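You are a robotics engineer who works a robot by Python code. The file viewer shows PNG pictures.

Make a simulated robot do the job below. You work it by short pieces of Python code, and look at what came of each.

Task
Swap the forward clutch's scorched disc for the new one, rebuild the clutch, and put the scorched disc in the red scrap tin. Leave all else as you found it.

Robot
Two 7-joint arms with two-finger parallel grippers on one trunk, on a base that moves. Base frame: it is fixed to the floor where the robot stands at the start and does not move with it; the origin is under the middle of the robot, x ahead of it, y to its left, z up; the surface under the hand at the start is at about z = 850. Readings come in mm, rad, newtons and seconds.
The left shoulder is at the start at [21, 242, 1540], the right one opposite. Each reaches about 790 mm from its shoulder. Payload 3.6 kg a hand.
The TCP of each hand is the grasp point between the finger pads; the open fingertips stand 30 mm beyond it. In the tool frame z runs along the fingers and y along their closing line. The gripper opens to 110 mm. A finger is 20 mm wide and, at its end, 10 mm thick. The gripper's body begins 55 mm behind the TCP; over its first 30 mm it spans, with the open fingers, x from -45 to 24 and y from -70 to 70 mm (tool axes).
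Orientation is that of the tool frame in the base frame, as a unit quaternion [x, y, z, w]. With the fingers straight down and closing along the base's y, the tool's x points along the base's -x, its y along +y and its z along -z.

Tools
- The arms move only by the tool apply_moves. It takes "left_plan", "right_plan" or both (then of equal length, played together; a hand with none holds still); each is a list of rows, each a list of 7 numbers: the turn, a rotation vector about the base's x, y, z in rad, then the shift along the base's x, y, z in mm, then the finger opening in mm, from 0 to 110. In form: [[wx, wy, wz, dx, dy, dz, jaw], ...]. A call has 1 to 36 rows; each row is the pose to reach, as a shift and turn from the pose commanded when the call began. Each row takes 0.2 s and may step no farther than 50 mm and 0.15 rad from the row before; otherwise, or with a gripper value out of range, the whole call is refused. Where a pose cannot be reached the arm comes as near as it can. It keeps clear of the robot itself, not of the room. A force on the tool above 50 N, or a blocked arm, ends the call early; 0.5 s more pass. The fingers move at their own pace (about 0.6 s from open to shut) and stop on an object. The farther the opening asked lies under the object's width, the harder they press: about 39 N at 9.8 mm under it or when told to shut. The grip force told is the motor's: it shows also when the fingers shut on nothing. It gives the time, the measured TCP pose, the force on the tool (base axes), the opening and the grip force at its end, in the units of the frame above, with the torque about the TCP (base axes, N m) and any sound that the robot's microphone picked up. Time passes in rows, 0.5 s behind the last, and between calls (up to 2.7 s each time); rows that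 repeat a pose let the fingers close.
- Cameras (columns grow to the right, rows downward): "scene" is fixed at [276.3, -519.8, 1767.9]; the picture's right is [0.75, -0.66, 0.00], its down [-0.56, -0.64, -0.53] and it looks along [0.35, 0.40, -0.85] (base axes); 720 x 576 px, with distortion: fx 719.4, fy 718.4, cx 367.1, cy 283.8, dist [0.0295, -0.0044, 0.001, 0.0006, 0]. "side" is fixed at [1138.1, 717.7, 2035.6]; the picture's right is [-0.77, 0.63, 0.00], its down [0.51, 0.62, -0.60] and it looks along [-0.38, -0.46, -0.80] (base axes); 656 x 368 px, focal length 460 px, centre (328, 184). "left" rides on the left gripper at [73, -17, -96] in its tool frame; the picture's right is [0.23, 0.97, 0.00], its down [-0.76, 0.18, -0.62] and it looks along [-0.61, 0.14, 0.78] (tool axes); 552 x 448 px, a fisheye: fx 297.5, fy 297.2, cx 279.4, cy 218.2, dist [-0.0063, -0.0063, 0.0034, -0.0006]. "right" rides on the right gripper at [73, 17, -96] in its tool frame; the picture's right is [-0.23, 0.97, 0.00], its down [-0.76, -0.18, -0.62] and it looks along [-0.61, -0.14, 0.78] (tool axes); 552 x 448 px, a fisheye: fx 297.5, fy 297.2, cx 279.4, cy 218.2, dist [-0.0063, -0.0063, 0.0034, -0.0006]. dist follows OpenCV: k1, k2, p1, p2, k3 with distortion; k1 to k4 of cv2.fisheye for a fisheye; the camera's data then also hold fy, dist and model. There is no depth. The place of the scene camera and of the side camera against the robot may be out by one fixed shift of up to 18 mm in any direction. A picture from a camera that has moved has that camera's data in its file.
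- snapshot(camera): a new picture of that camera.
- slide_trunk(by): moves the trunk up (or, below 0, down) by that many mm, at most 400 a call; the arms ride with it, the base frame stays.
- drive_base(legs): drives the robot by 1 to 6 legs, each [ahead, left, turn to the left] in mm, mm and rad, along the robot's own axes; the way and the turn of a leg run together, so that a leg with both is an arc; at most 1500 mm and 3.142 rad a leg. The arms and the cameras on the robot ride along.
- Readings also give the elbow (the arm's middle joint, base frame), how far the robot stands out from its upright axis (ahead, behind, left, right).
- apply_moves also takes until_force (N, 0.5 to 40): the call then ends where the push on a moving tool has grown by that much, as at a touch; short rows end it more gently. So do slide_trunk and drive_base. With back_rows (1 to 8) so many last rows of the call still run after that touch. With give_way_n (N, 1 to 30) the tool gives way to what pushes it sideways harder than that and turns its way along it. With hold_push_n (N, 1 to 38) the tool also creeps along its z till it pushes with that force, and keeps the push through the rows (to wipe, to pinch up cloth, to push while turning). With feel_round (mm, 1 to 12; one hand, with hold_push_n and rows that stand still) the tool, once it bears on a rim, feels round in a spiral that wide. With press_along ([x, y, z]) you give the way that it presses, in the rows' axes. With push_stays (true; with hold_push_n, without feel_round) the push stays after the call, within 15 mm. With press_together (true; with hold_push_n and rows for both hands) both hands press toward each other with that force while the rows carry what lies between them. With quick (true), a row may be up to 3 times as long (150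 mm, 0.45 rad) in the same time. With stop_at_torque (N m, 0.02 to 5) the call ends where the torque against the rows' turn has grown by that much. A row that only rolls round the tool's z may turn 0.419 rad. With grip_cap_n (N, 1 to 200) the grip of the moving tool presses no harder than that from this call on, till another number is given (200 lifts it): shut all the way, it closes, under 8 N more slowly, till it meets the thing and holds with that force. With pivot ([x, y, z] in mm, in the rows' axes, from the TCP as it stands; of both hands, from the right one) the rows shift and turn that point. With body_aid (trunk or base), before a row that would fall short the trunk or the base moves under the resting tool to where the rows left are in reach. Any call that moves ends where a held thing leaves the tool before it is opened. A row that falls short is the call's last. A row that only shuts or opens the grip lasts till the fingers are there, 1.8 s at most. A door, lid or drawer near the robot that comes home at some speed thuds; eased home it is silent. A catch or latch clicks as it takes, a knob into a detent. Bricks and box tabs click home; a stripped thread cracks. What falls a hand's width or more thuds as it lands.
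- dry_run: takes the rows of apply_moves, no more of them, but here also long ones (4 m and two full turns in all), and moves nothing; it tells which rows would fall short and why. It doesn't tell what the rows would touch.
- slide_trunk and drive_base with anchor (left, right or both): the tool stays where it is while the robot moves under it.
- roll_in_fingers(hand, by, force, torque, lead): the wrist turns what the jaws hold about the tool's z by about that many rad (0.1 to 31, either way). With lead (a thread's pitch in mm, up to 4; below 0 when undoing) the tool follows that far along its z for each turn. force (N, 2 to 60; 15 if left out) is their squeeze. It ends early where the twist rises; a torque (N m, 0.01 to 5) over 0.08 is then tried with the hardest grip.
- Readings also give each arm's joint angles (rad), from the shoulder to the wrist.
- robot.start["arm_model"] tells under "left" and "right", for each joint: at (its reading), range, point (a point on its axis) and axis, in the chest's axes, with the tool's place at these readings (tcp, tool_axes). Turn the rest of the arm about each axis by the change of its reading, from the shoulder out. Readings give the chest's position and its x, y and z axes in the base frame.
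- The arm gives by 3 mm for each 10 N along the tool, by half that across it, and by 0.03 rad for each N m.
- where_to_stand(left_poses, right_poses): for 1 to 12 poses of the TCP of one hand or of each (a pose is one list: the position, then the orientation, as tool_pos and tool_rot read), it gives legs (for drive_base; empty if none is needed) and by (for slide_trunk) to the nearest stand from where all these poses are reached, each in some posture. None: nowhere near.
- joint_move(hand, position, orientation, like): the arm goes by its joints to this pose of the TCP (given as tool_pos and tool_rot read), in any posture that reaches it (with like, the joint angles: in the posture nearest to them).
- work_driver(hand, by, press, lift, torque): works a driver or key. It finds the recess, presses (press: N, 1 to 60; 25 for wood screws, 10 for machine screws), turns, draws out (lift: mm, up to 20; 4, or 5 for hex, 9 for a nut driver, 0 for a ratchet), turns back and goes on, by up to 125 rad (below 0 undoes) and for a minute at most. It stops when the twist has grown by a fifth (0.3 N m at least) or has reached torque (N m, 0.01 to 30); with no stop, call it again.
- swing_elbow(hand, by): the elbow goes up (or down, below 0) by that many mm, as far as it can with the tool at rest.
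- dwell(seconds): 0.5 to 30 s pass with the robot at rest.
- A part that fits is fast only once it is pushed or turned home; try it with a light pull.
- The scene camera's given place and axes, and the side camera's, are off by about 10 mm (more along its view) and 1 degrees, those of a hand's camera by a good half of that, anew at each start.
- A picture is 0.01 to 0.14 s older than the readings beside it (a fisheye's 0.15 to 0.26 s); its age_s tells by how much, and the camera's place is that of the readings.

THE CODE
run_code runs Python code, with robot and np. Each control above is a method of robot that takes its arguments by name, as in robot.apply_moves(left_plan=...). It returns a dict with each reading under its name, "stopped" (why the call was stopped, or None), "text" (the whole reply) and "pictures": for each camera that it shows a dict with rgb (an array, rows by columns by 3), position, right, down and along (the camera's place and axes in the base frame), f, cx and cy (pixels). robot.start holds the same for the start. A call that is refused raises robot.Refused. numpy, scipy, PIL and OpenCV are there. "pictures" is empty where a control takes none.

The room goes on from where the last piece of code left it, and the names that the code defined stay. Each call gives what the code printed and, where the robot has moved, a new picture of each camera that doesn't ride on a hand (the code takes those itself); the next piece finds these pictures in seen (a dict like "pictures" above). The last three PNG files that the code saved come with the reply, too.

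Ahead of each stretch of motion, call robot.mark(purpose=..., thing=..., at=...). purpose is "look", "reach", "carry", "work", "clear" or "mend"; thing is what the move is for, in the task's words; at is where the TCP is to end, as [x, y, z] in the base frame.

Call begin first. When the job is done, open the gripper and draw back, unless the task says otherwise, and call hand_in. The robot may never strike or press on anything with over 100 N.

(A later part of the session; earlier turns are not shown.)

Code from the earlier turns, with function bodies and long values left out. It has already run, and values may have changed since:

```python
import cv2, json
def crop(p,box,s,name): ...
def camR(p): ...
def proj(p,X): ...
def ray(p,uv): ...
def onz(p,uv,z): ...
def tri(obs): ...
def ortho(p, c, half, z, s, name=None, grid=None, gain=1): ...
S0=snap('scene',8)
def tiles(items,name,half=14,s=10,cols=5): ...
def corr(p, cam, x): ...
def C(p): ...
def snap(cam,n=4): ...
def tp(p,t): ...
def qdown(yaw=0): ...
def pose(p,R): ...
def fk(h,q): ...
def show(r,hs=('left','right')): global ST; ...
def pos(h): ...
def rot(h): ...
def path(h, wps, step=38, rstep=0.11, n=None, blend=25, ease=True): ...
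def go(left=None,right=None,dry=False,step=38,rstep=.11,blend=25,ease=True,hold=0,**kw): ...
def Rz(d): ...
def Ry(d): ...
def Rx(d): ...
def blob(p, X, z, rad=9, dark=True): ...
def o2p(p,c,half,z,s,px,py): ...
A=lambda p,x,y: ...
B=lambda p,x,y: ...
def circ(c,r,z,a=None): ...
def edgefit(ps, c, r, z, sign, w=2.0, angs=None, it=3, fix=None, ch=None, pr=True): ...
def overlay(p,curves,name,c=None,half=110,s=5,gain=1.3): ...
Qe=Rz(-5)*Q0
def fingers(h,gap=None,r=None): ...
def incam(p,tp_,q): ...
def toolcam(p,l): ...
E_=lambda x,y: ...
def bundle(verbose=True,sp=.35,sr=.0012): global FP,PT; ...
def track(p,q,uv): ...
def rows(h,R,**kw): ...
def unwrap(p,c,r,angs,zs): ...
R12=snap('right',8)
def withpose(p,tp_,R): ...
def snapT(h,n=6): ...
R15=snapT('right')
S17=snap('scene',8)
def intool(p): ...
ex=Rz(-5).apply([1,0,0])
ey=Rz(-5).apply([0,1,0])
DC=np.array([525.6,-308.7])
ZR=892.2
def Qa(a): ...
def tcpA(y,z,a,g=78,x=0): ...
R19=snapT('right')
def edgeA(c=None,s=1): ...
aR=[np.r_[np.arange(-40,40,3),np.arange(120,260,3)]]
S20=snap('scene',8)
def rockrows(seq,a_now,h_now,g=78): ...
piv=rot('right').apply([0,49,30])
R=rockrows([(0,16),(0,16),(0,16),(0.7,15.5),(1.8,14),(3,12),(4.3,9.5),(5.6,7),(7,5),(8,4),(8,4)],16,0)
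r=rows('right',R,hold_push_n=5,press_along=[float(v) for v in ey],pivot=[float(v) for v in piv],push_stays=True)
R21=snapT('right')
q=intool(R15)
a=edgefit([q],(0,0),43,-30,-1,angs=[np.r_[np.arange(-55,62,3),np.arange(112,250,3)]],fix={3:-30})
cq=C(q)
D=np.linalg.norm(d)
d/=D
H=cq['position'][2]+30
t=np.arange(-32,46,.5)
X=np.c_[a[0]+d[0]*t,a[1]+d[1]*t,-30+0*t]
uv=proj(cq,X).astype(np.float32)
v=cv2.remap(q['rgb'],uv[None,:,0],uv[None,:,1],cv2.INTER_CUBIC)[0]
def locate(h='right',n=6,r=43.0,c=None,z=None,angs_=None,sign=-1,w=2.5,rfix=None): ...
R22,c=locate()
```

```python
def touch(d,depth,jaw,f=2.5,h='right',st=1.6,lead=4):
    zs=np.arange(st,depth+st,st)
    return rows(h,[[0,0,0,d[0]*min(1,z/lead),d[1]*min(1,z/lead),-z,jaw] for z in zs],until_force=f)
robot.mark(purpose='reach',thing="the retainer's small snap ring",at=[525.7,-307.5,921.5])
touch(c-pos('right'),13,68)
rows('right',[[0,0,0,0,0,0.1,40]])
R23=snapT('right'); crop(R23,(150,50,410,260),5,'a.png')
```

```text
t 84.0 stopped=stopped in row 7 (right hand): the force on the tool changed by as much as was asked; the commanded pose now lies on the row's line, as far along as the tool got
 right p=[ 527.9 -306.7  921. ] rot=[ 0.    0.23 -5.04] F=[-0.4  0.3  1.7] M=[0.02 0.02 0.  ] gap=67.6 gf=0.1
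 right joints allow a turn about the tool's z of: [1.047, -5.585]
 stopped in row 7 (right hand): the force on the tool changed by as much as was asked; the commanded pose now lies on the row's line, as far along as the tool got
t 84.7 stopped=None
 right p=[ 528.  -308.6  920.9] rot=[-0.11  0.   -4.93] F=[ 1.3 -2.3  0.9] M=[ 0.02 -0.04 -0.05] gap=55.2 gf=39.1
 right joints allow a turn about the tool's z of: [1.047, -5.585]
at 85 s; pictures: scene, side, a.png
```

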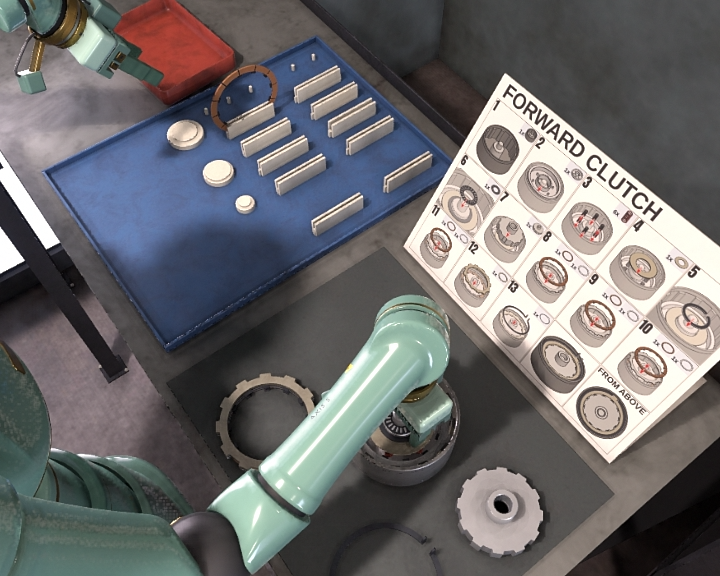

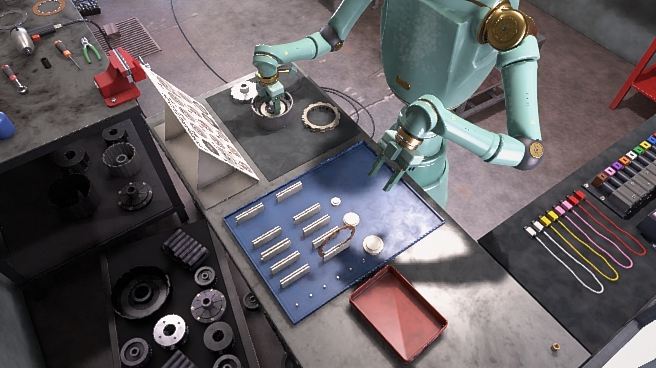

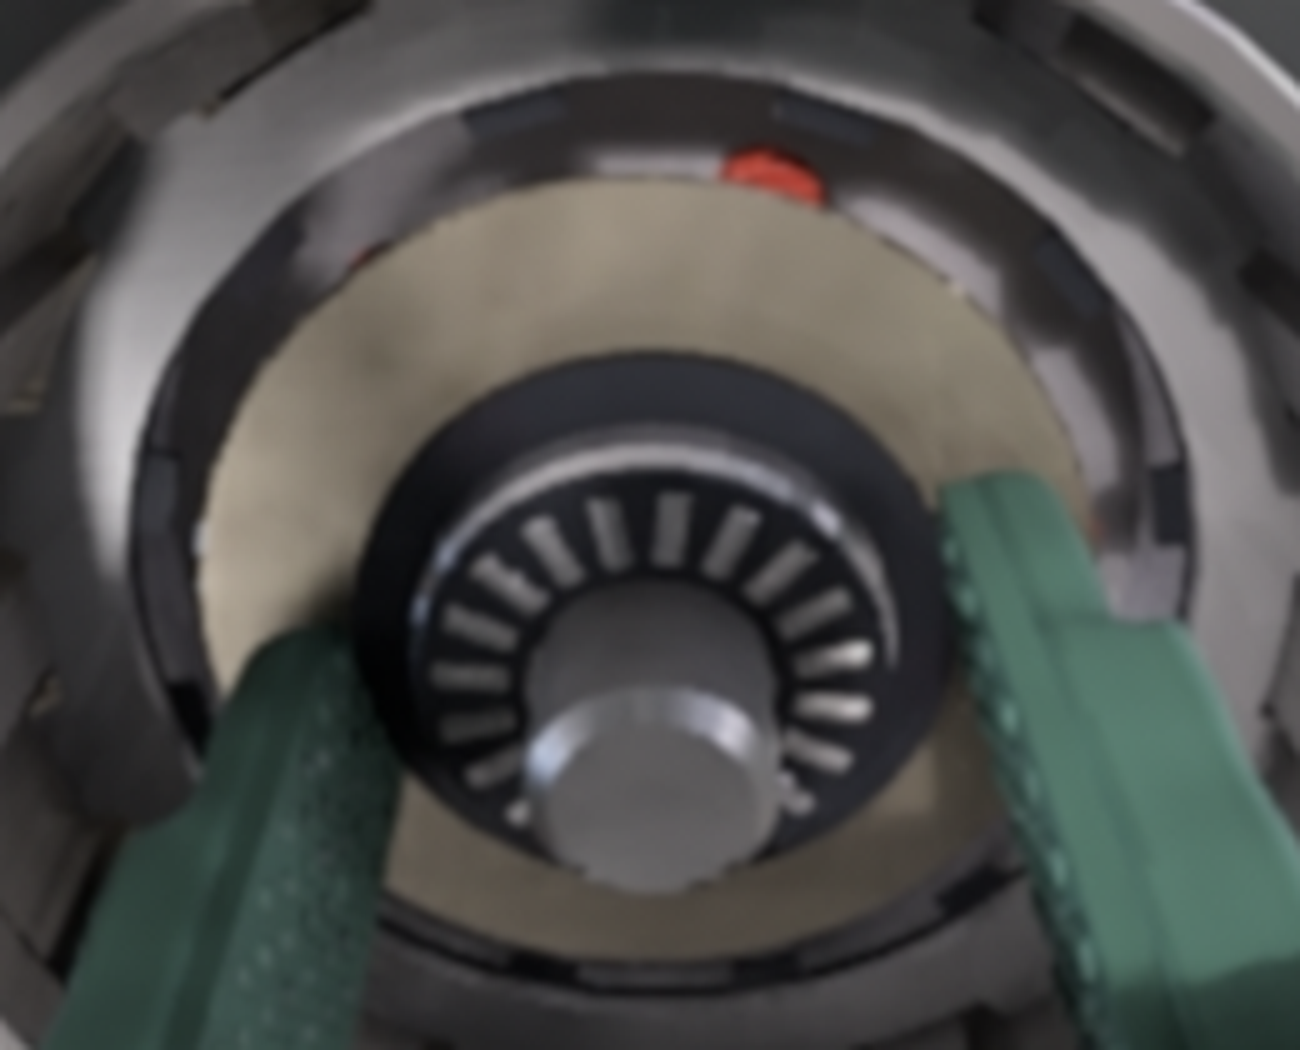

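```python
robot.mark(purpose='work',thing="unsnap the retainer's small ring",at=[528,-308.6,926])
r=rows('right',[[0,0,0,.2,-.4,z,40] for z in(1.5,3,4.5,6,7.5,9,10,11)],until_force=18)
R24=snapT('right'); crop(R24,(150,50,410,260),5,'a.png')
```

```text
t 86.7 stopped=None
 right p=[ 527.5 -307.8  931.5] rot=[ 0.    0.11 -4.93] F=[0.2 0.1 0.1] M=[-0.01  0.01 -0.01] gap=55.2 gf=39.4
 right joints allow a turn about the tool's z of: [1.222, -5.585]
 heard: pop
at 87 s; pictures: scene, side, a.png
```

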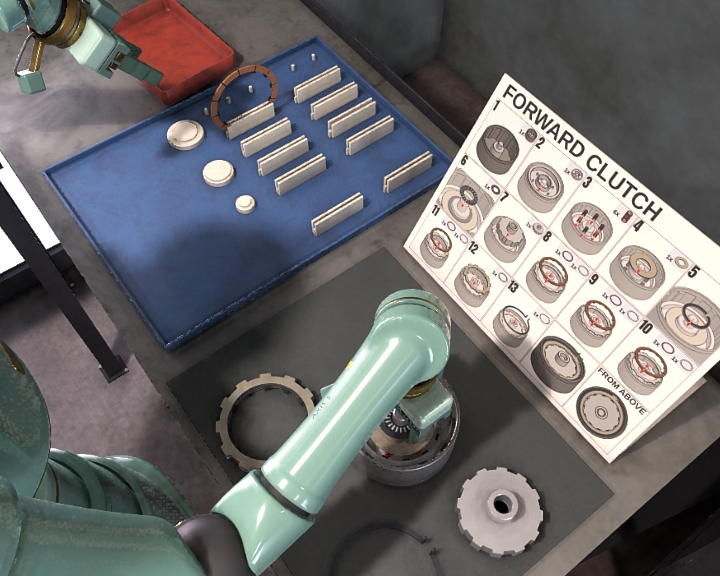

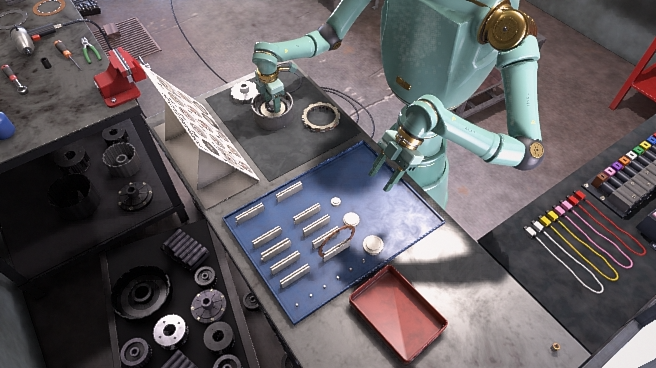

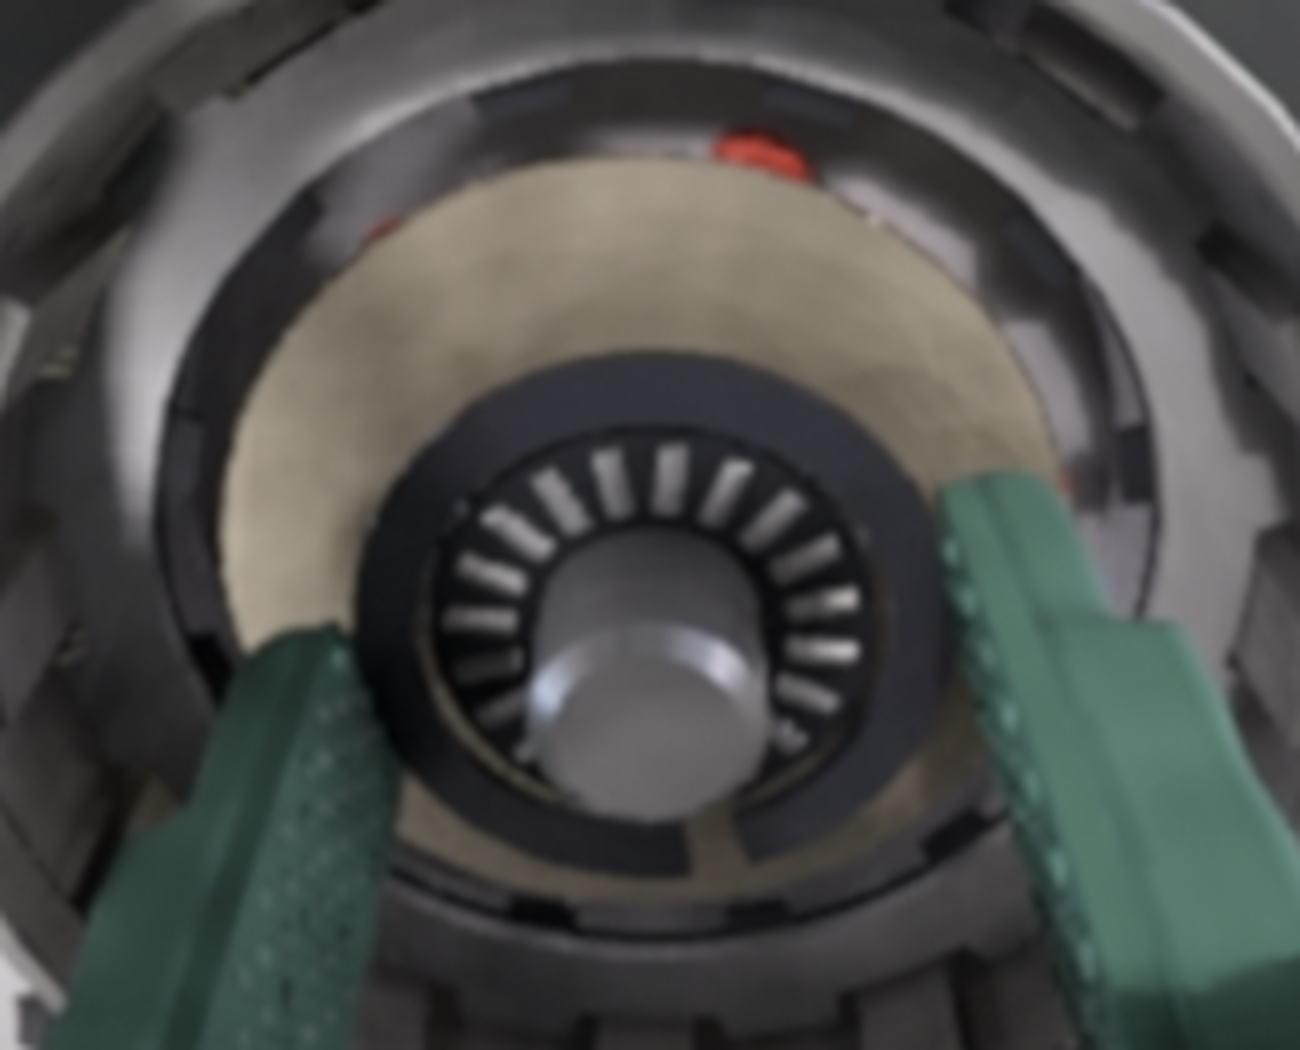

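```python
aR2=[np.r_[np.arange(-35,35,3),np.arange(115,262,3)]]
for p in (R22,R23,R24):
    a=edgefit([p],DC+[1,0],43,891.5,-1,angs=aR2,fix={2:43},w=3.5)
    rr=edgefit([p],a[:2],68,918.6,+1,angs=[np.arange(125,262,3)],fix={2:67.8})
    print(a[3]-rr[3],a[:2]-rr[:2],a[:2]-p['tp'][:2],a[3]-p['tp'][2])
overlay(R24,[circ(a,a[2],a[3]),circ(rr,68,rr[3])],'a.png',(280,150),half=150,s=4,gain=1.5)
```

```text
circle [ 525.75 -307.54   43.    891.29] n 73 mad 0.24
circle [ 525.44 -308.65   67.8   918.74] n 46 mad 0.09
-27.45806575947472 [0.31 1.11] [ 0.25 -1.74] -37.21445534459667
circle [ 526.27 -308.65   43.    891.72] n 73 mad 0.21
circle [ 526.55 -308.73   67.8   919.09] n 46 mad 0.10
-27.36881631979736 [-0.27  0.08] [-1.73 -0.05] -29.177257057578117
circle [ 526.   -308.31   43.    892.34] n 73 mad 0.31
circle [ 526.27 -308.61   67.8   919.21] n 46 mad 0.08
-26.869905923293572 [-0.27  0.3 ] [-1.5  -0.51] -39.156510415175035
at 87 s; pictures: a.png
```

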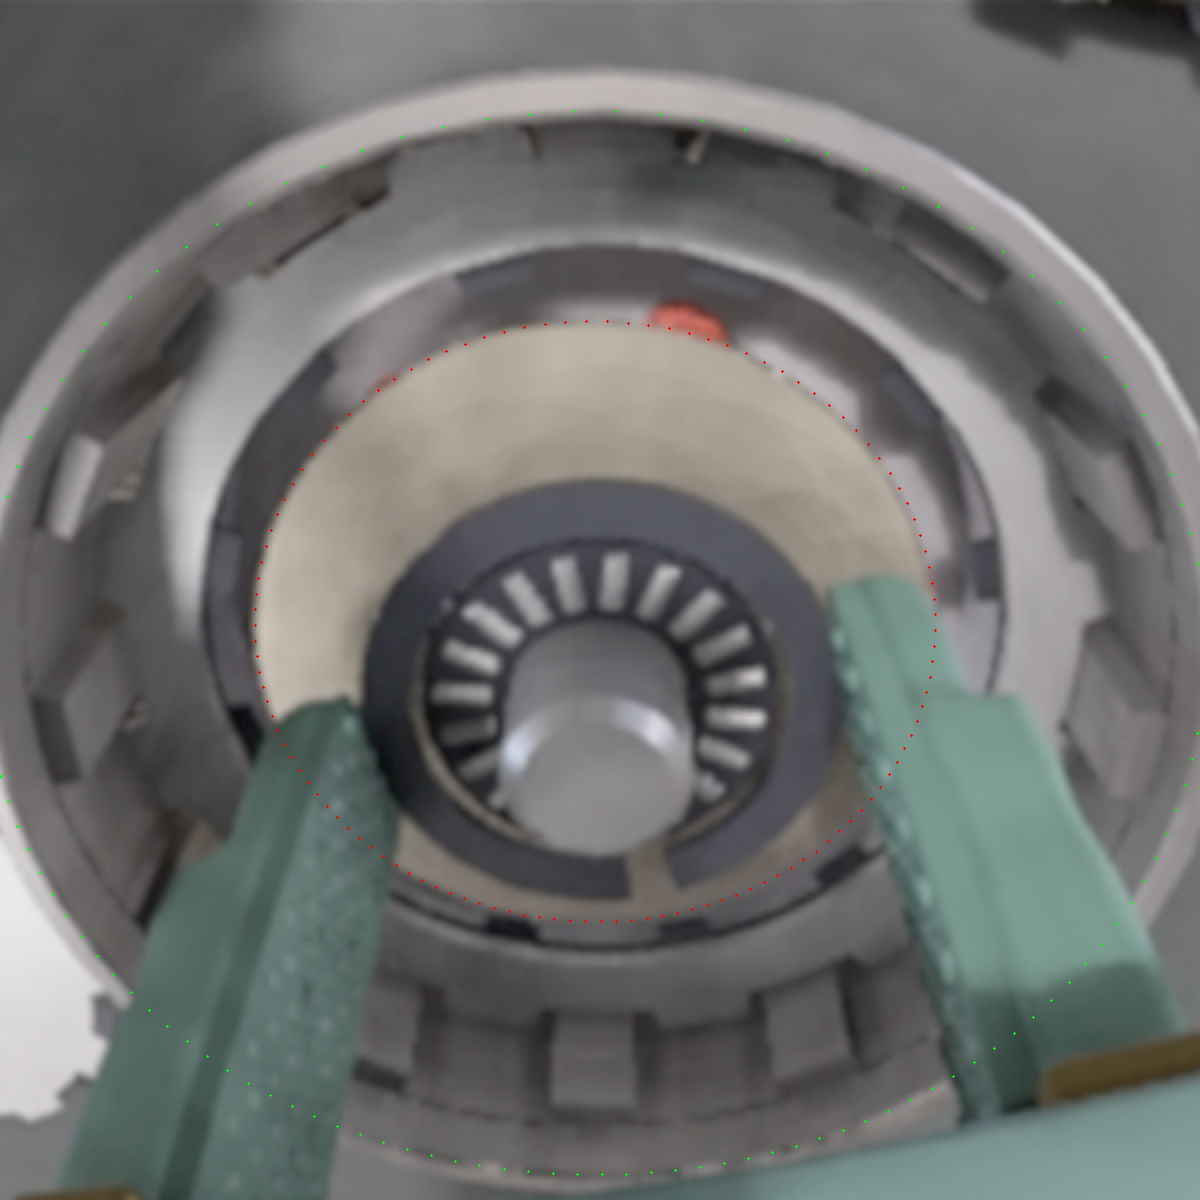

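```python
robot.mark(purpose='reach',thing="the spring retainer, with its loose ring on it",at=[526,-308.5,920])
touch((.2,-.5),7.5,40,f=3,st=1.75)
rows('right',[[0,0,0,0,0,0,70],[0,0,0,-.8,0,0,94]])
R25,c=locate(angs_=aR2); print(c-pos('right')); crop(R25,(120,40,440,270),4,'a.png')
```

```text
t 88.0 stopped=None
 right p=[ 527.7 -308.6  923.7] rot=[ 0.    0.23 -4.93] F=[0.8 0.4 1.2] M=[0.01 0.   0.01] gap=55.2 gf=38.7
 right joints allow a turn about the tool's z of: [1.047, -5.585]
t 89.0 stopped=None
 right p=[ 525.8 -309.4  924. ] rot=[-0.11  0.34 -4.81] F=[-0.3 -1.  -0.9] M=[-0.05  0.01  0.01] gap=94.5 gf=0.1
 right joints allow a turn about the tool's z of: [1.047, -5.585]
circle [ 524.64 -309.32   43.    892.75] n 71 mad 0.36
[ -1.16   0.08 -31.25]
at 89 s; pictures: scene, side, a.png
```

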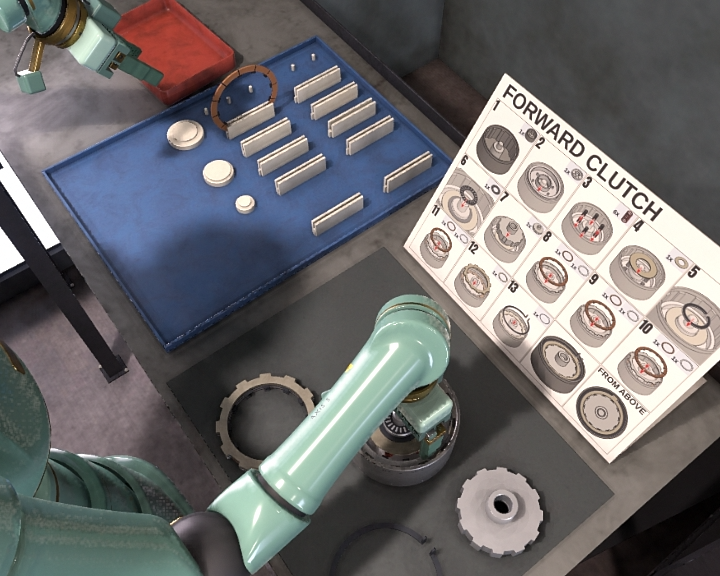

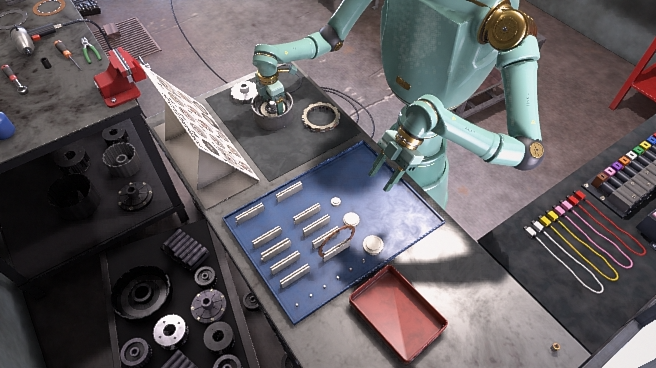

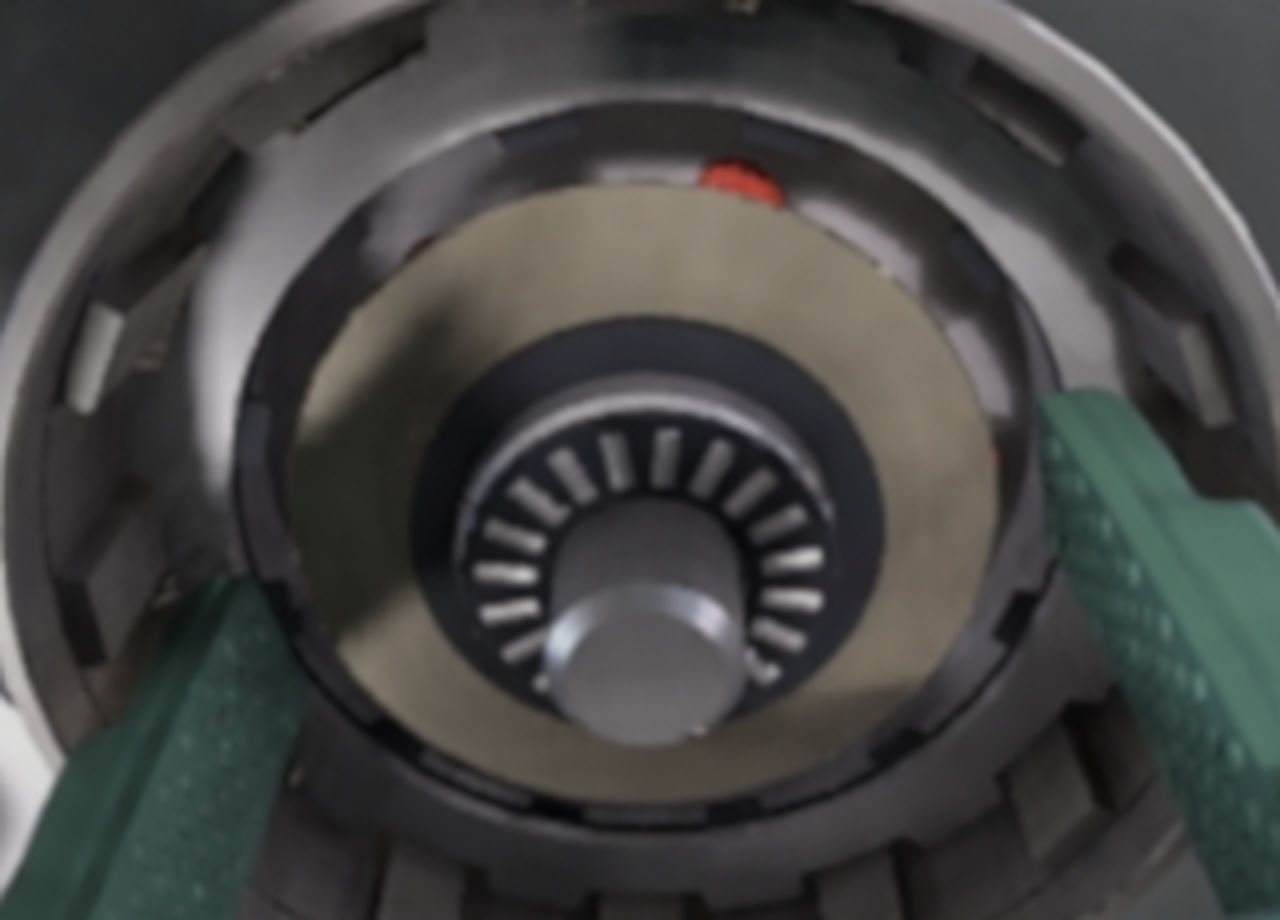

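```python
touch(c-pos('right'),7,94,f=2.5,st=1.2,lead=2)
rows('right',[[0,0,0,0,0,0,88.5],[0,0,0,0,0,0,82]])
RETin=pos('right').copy(); R26,c=locate(angs_=aR2); print(c-pos('right'))
```

```text
t 90.4 stopped=stopped in row 4 (right hand): the force on the tool changed by as much as was asked; the commanded pose now lies on the row's line, as far along as the tool got
 right p=[ 525.7 -309.6  920.7] rot=[-0.11  0.34 -4.81] F=[-0.9 -0.1  0.6] M=[-0.06  0.    0.02] gap=94.5 gf=0.0
 right joints allow a turn about the tool's z of: [1.047, -5.585]
 stopped in row 4 (right hand): the force on the tool changed by as much as was asked; the commanded pose now lies on the row's line, as far along as the tool got
t 91.0 stopped=None
 right p=[ 525.2 -310.5  921.2] rot=[-0.11  0.34 -4.81] F=[-0.3 -1.4  2.5] M=[ 0.08 -0.04  0.01] gap=82.6 gf=0.9
 left_mean force: [0.04, -0.03, -0.27]
 right_mean force: [-0.73, -0.88, 2.32]
 right joints allow a turn about the tool's z of: [1.047, -5.585]
circle [ 525.14 -308.24   43.    892.1 ] n 68 mad 0.30
[ -0.06   2.26 -29.1 ]
at 91 s; pictures: scene, side
```

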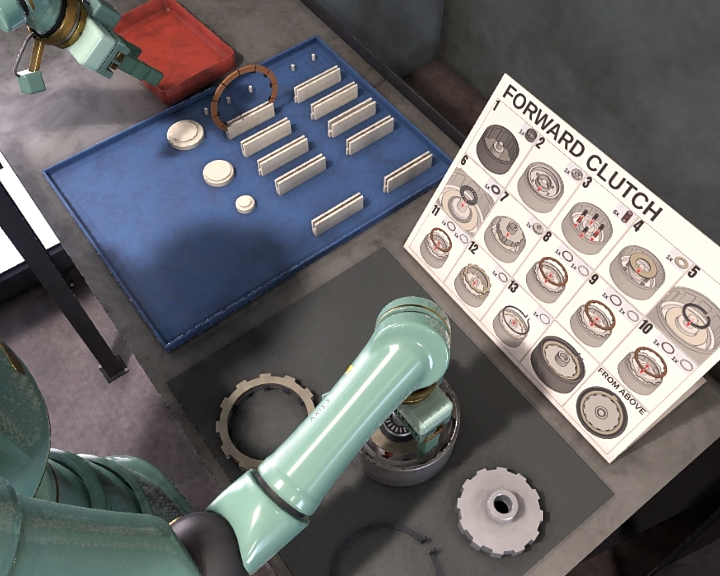

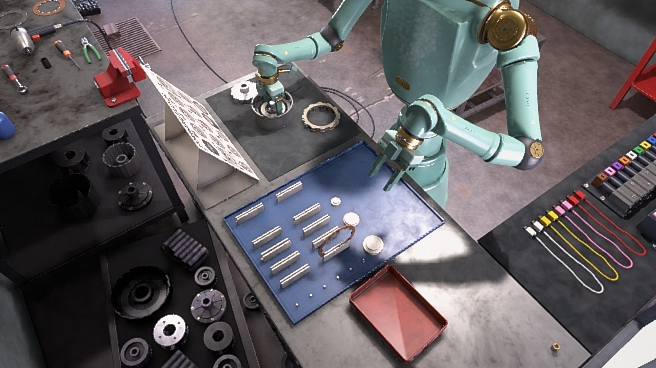

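```python
ortho(C(intool(R26)),(0,0),62,-30,10,'a.png',5,gain=1.6)
ortho(C(intool(R25)),(0,0),62,-31.3,10,'b.png',5,gain=1.6)
```

```text
at 91 s; pictures: a.png, b.png
```

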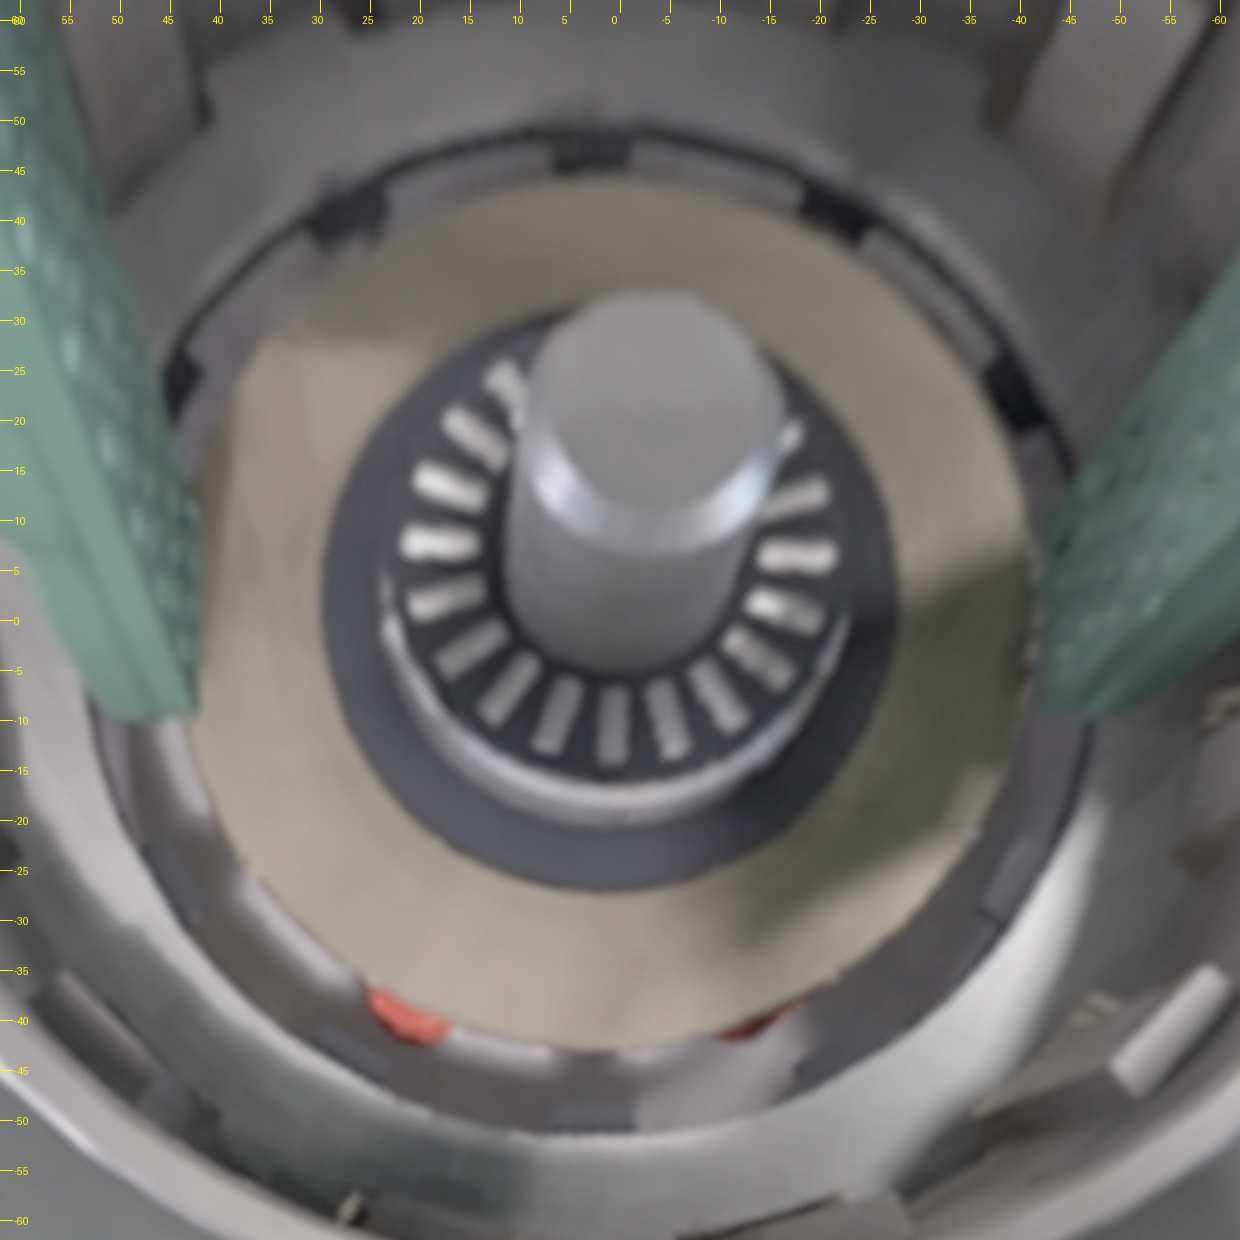

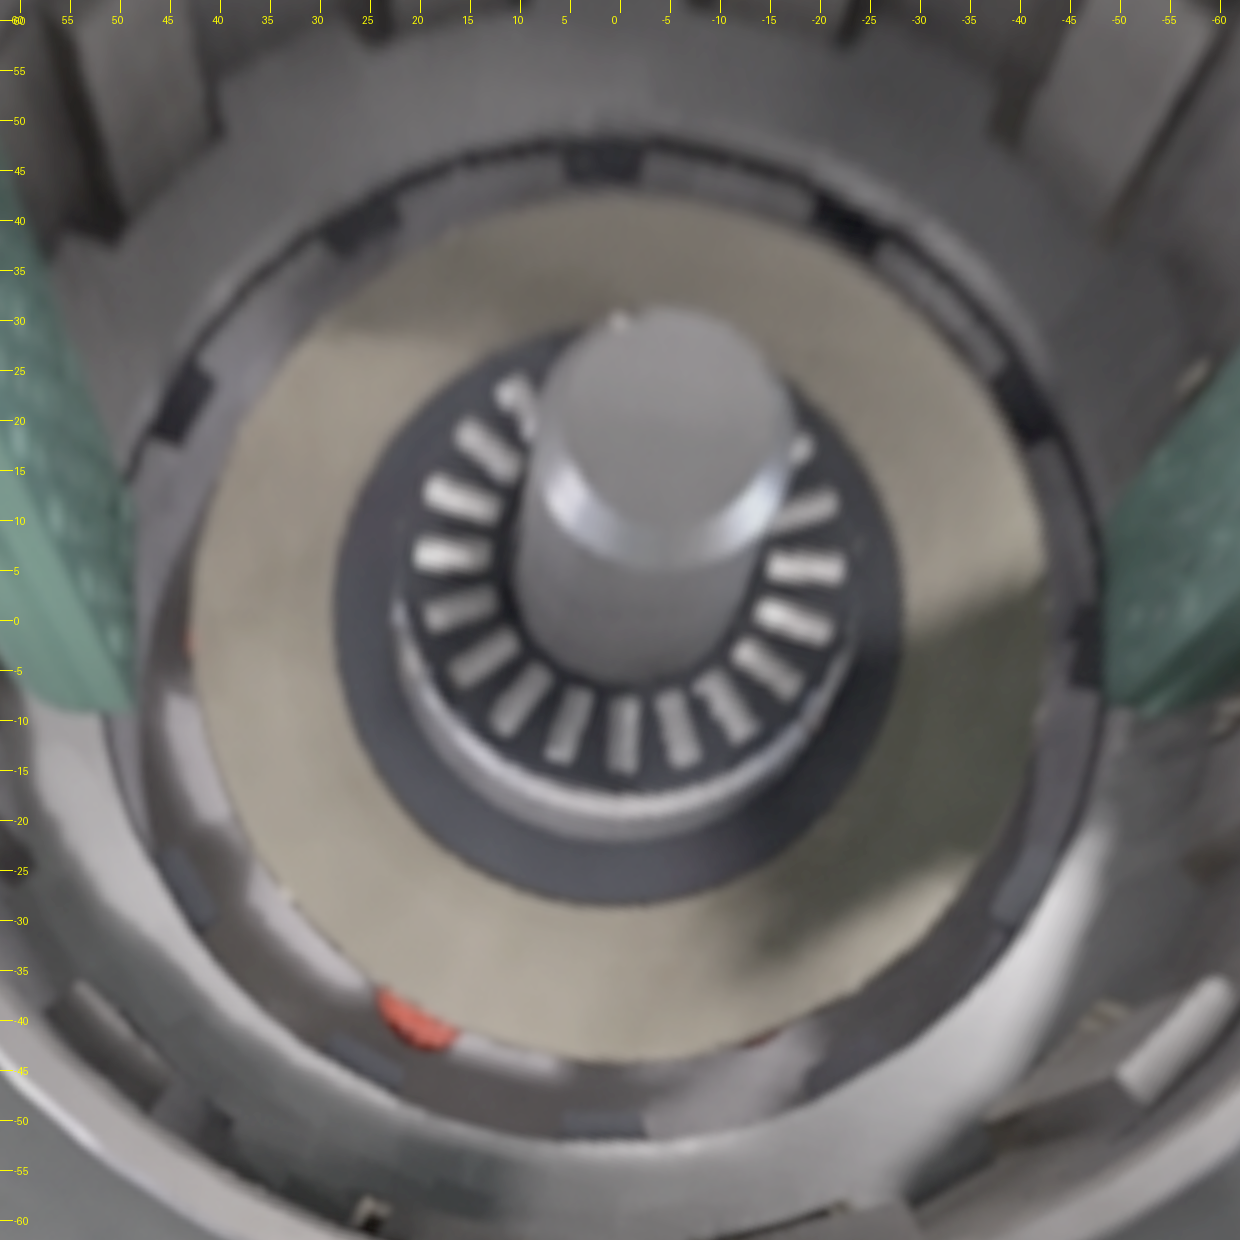

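```python
robot.mark(purpose='mend',thing="grip the spring retainer anew",at=[525.5,-309,920])
rows('right',[[0,0,0,0,.6,.8,92],[0,0,0,0,1.3,0,92],[0,0,0,0,1.3,-3,92],[0,0,0,0,1.3,-6,92],[0,0,0,0,1.3,-6,92]])
rows('right',[[0,0,0,0,0,0,86.2]])
R27,c=locate(angs_=aR2); print(c-pos('right'))
rows('right',[[0,0,0,0,0,0,82]])
R28,c=locate(angs_=aR2); print(c-pos('right'))
ortho(C(intool(R28)),(0,0),62,-29.5,10,'a.png',5,gain=1.6)
```

```text
t 92.1 stopped=None
 right p=[ 525.6 -307.3  920. ] rot=[ 0.   -0.11 -4.93] F=[-1.4 -1.1 12.2] M=[ 0.02  0.04 -0.04] gap=91.5 gf=0.1
 right joints allow a turn about the tool's z of: [1.047, -5.585]
t 97.3 stopped=None
 right p=[ 525.5 -307.6  919.9] rot=[ 0.    0.11 -5.04] F=[-3.2 -0.8 12.7] M=[0.04 0.08 0.01] gap=86.6 gf=0.4
 left_mean force: [0.11, -0.04, -0.06]
 right_mean force: [-2.8, -1.01, 12.69]
 right joints allow a turn about the tool's z of: [1.047, -5.585]
circle [ 526.24 -307.34   43.    891.51] n 70 mad 0.23
[  0.74   0.26 -28.39]
t 97.9 stopped=None
 right p=[ 525.3 -307.5  920. ] rot=[-0.11 -0.23 -5.04] F=[-1.3 -2.  12.4] M=[0.03 0.03 0.04] gap=86.0 gf=13.8
 left_mean force: [-0.28, 0.01, 0.03]
 right_mean force: [-2.19, -1.67, 12.4]
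 right joints allow a turn about the tool's z of: [1.047, -5.585]
circle [ 526.25 -307.27   43.    891.69] n 70 mad 0.24
[  0.95   0.23 -28.31]
at 98 s; pictures: scene, side, a.png
```

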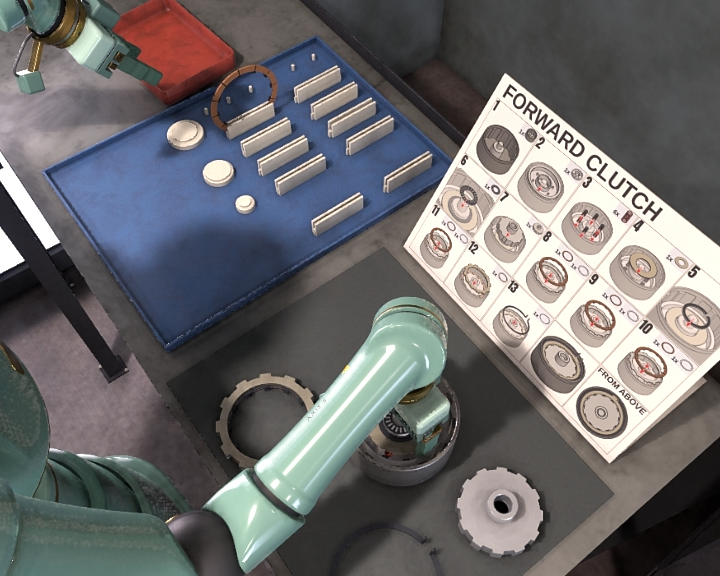

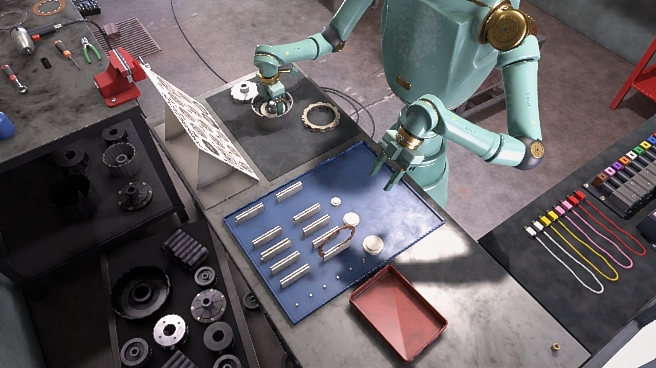

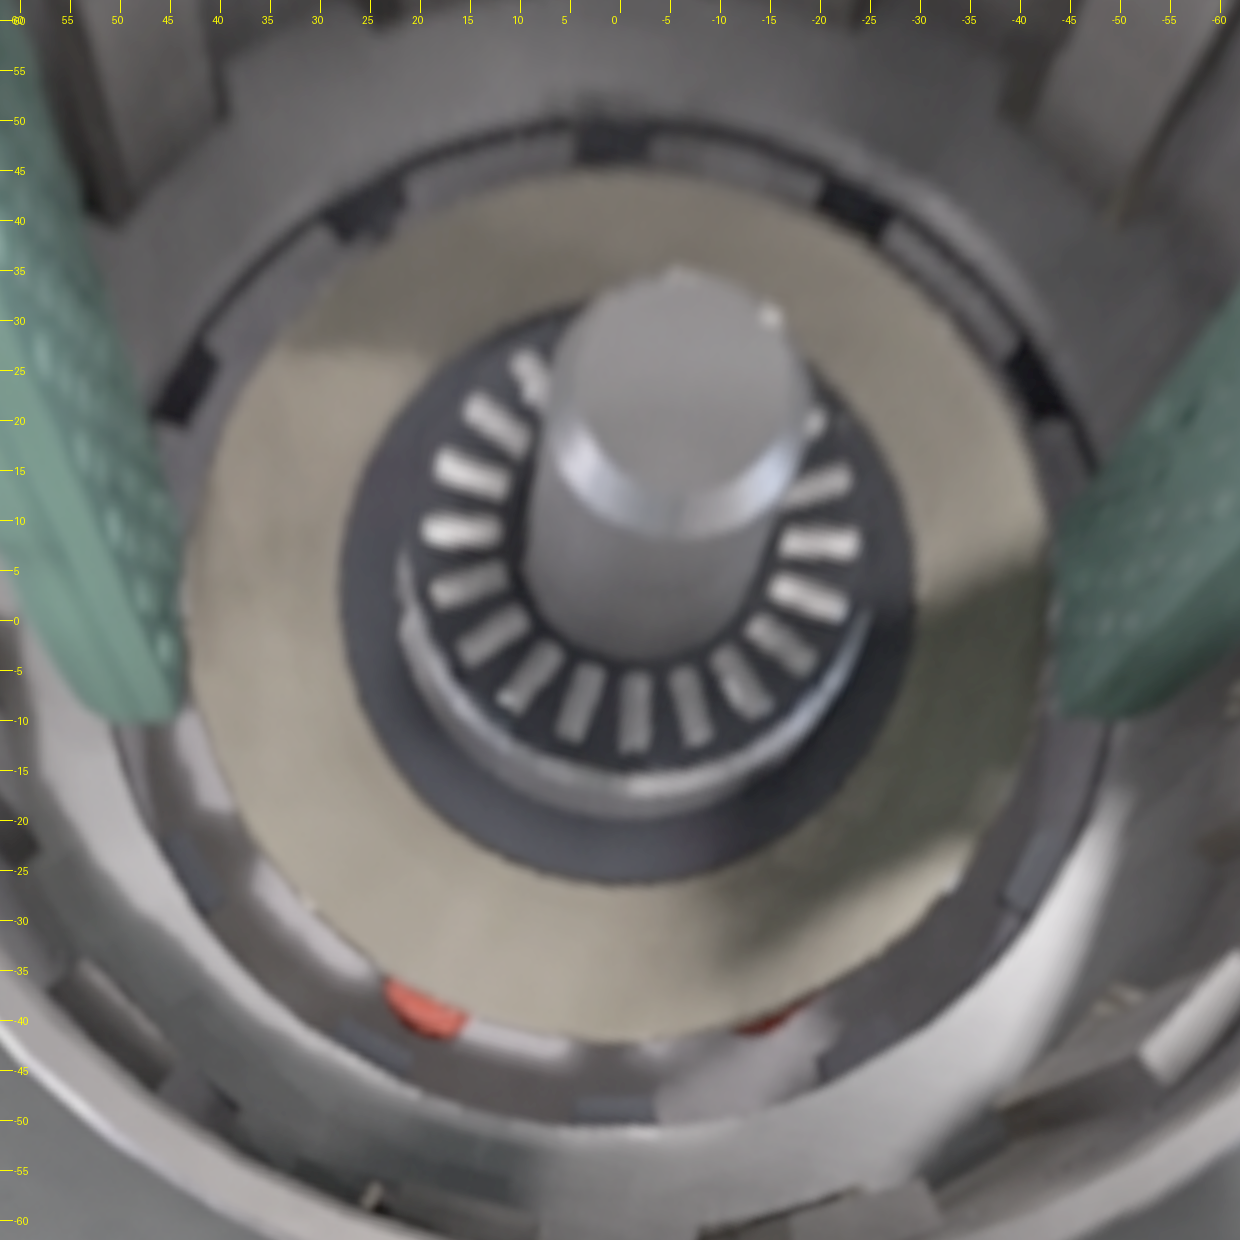

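```python
RETin=pos('right').copy()
robot.mark(purpose='carry',thing="the spring retainer with its ring, to the mat",at=[540,-150,883])
rows('right',[[0,0,0,0,-.3,z,82] for z in(3,5.5,7.5,10,13,16.5,20,24,29,34,39,44,48)],until_force=20)
R29=snapT('right'); crop(R29,(120,20,440,270),4,'a.png'); S29=snap('scene'); crop(S29,(330,345,475,490),7,'b.png'); crop(snap('side'),(235,70,310,145),14,'c.png')
edgefit([intool(R29)],(1,0),43,-28.5,-1,angs=aR2,fix={2:43})
```

```text
t 99.3 stopped=stopped in row 5 (right hand): the held thing left the tool; the commanded pose is now the measured one
 right p=[ 525.7 -305.5  923.9] rot=[-0.11  0.   -4.93] F=[0.1 0.5 0.5] M=[-0.02  0.02  0.01] gap=82.6 gf=0.1
 right joints allow a turn about the tool's z of: [1.047, -5.585]
 stopped in row 5 (right hand): the held thing left the tool; the commanded pose is now the measured one
circle [ -1.34   1.25  43.   -25.74] n 66 mad 0.23
at 99 s; pictures: scene, side, a.png, b.png, c.png
```

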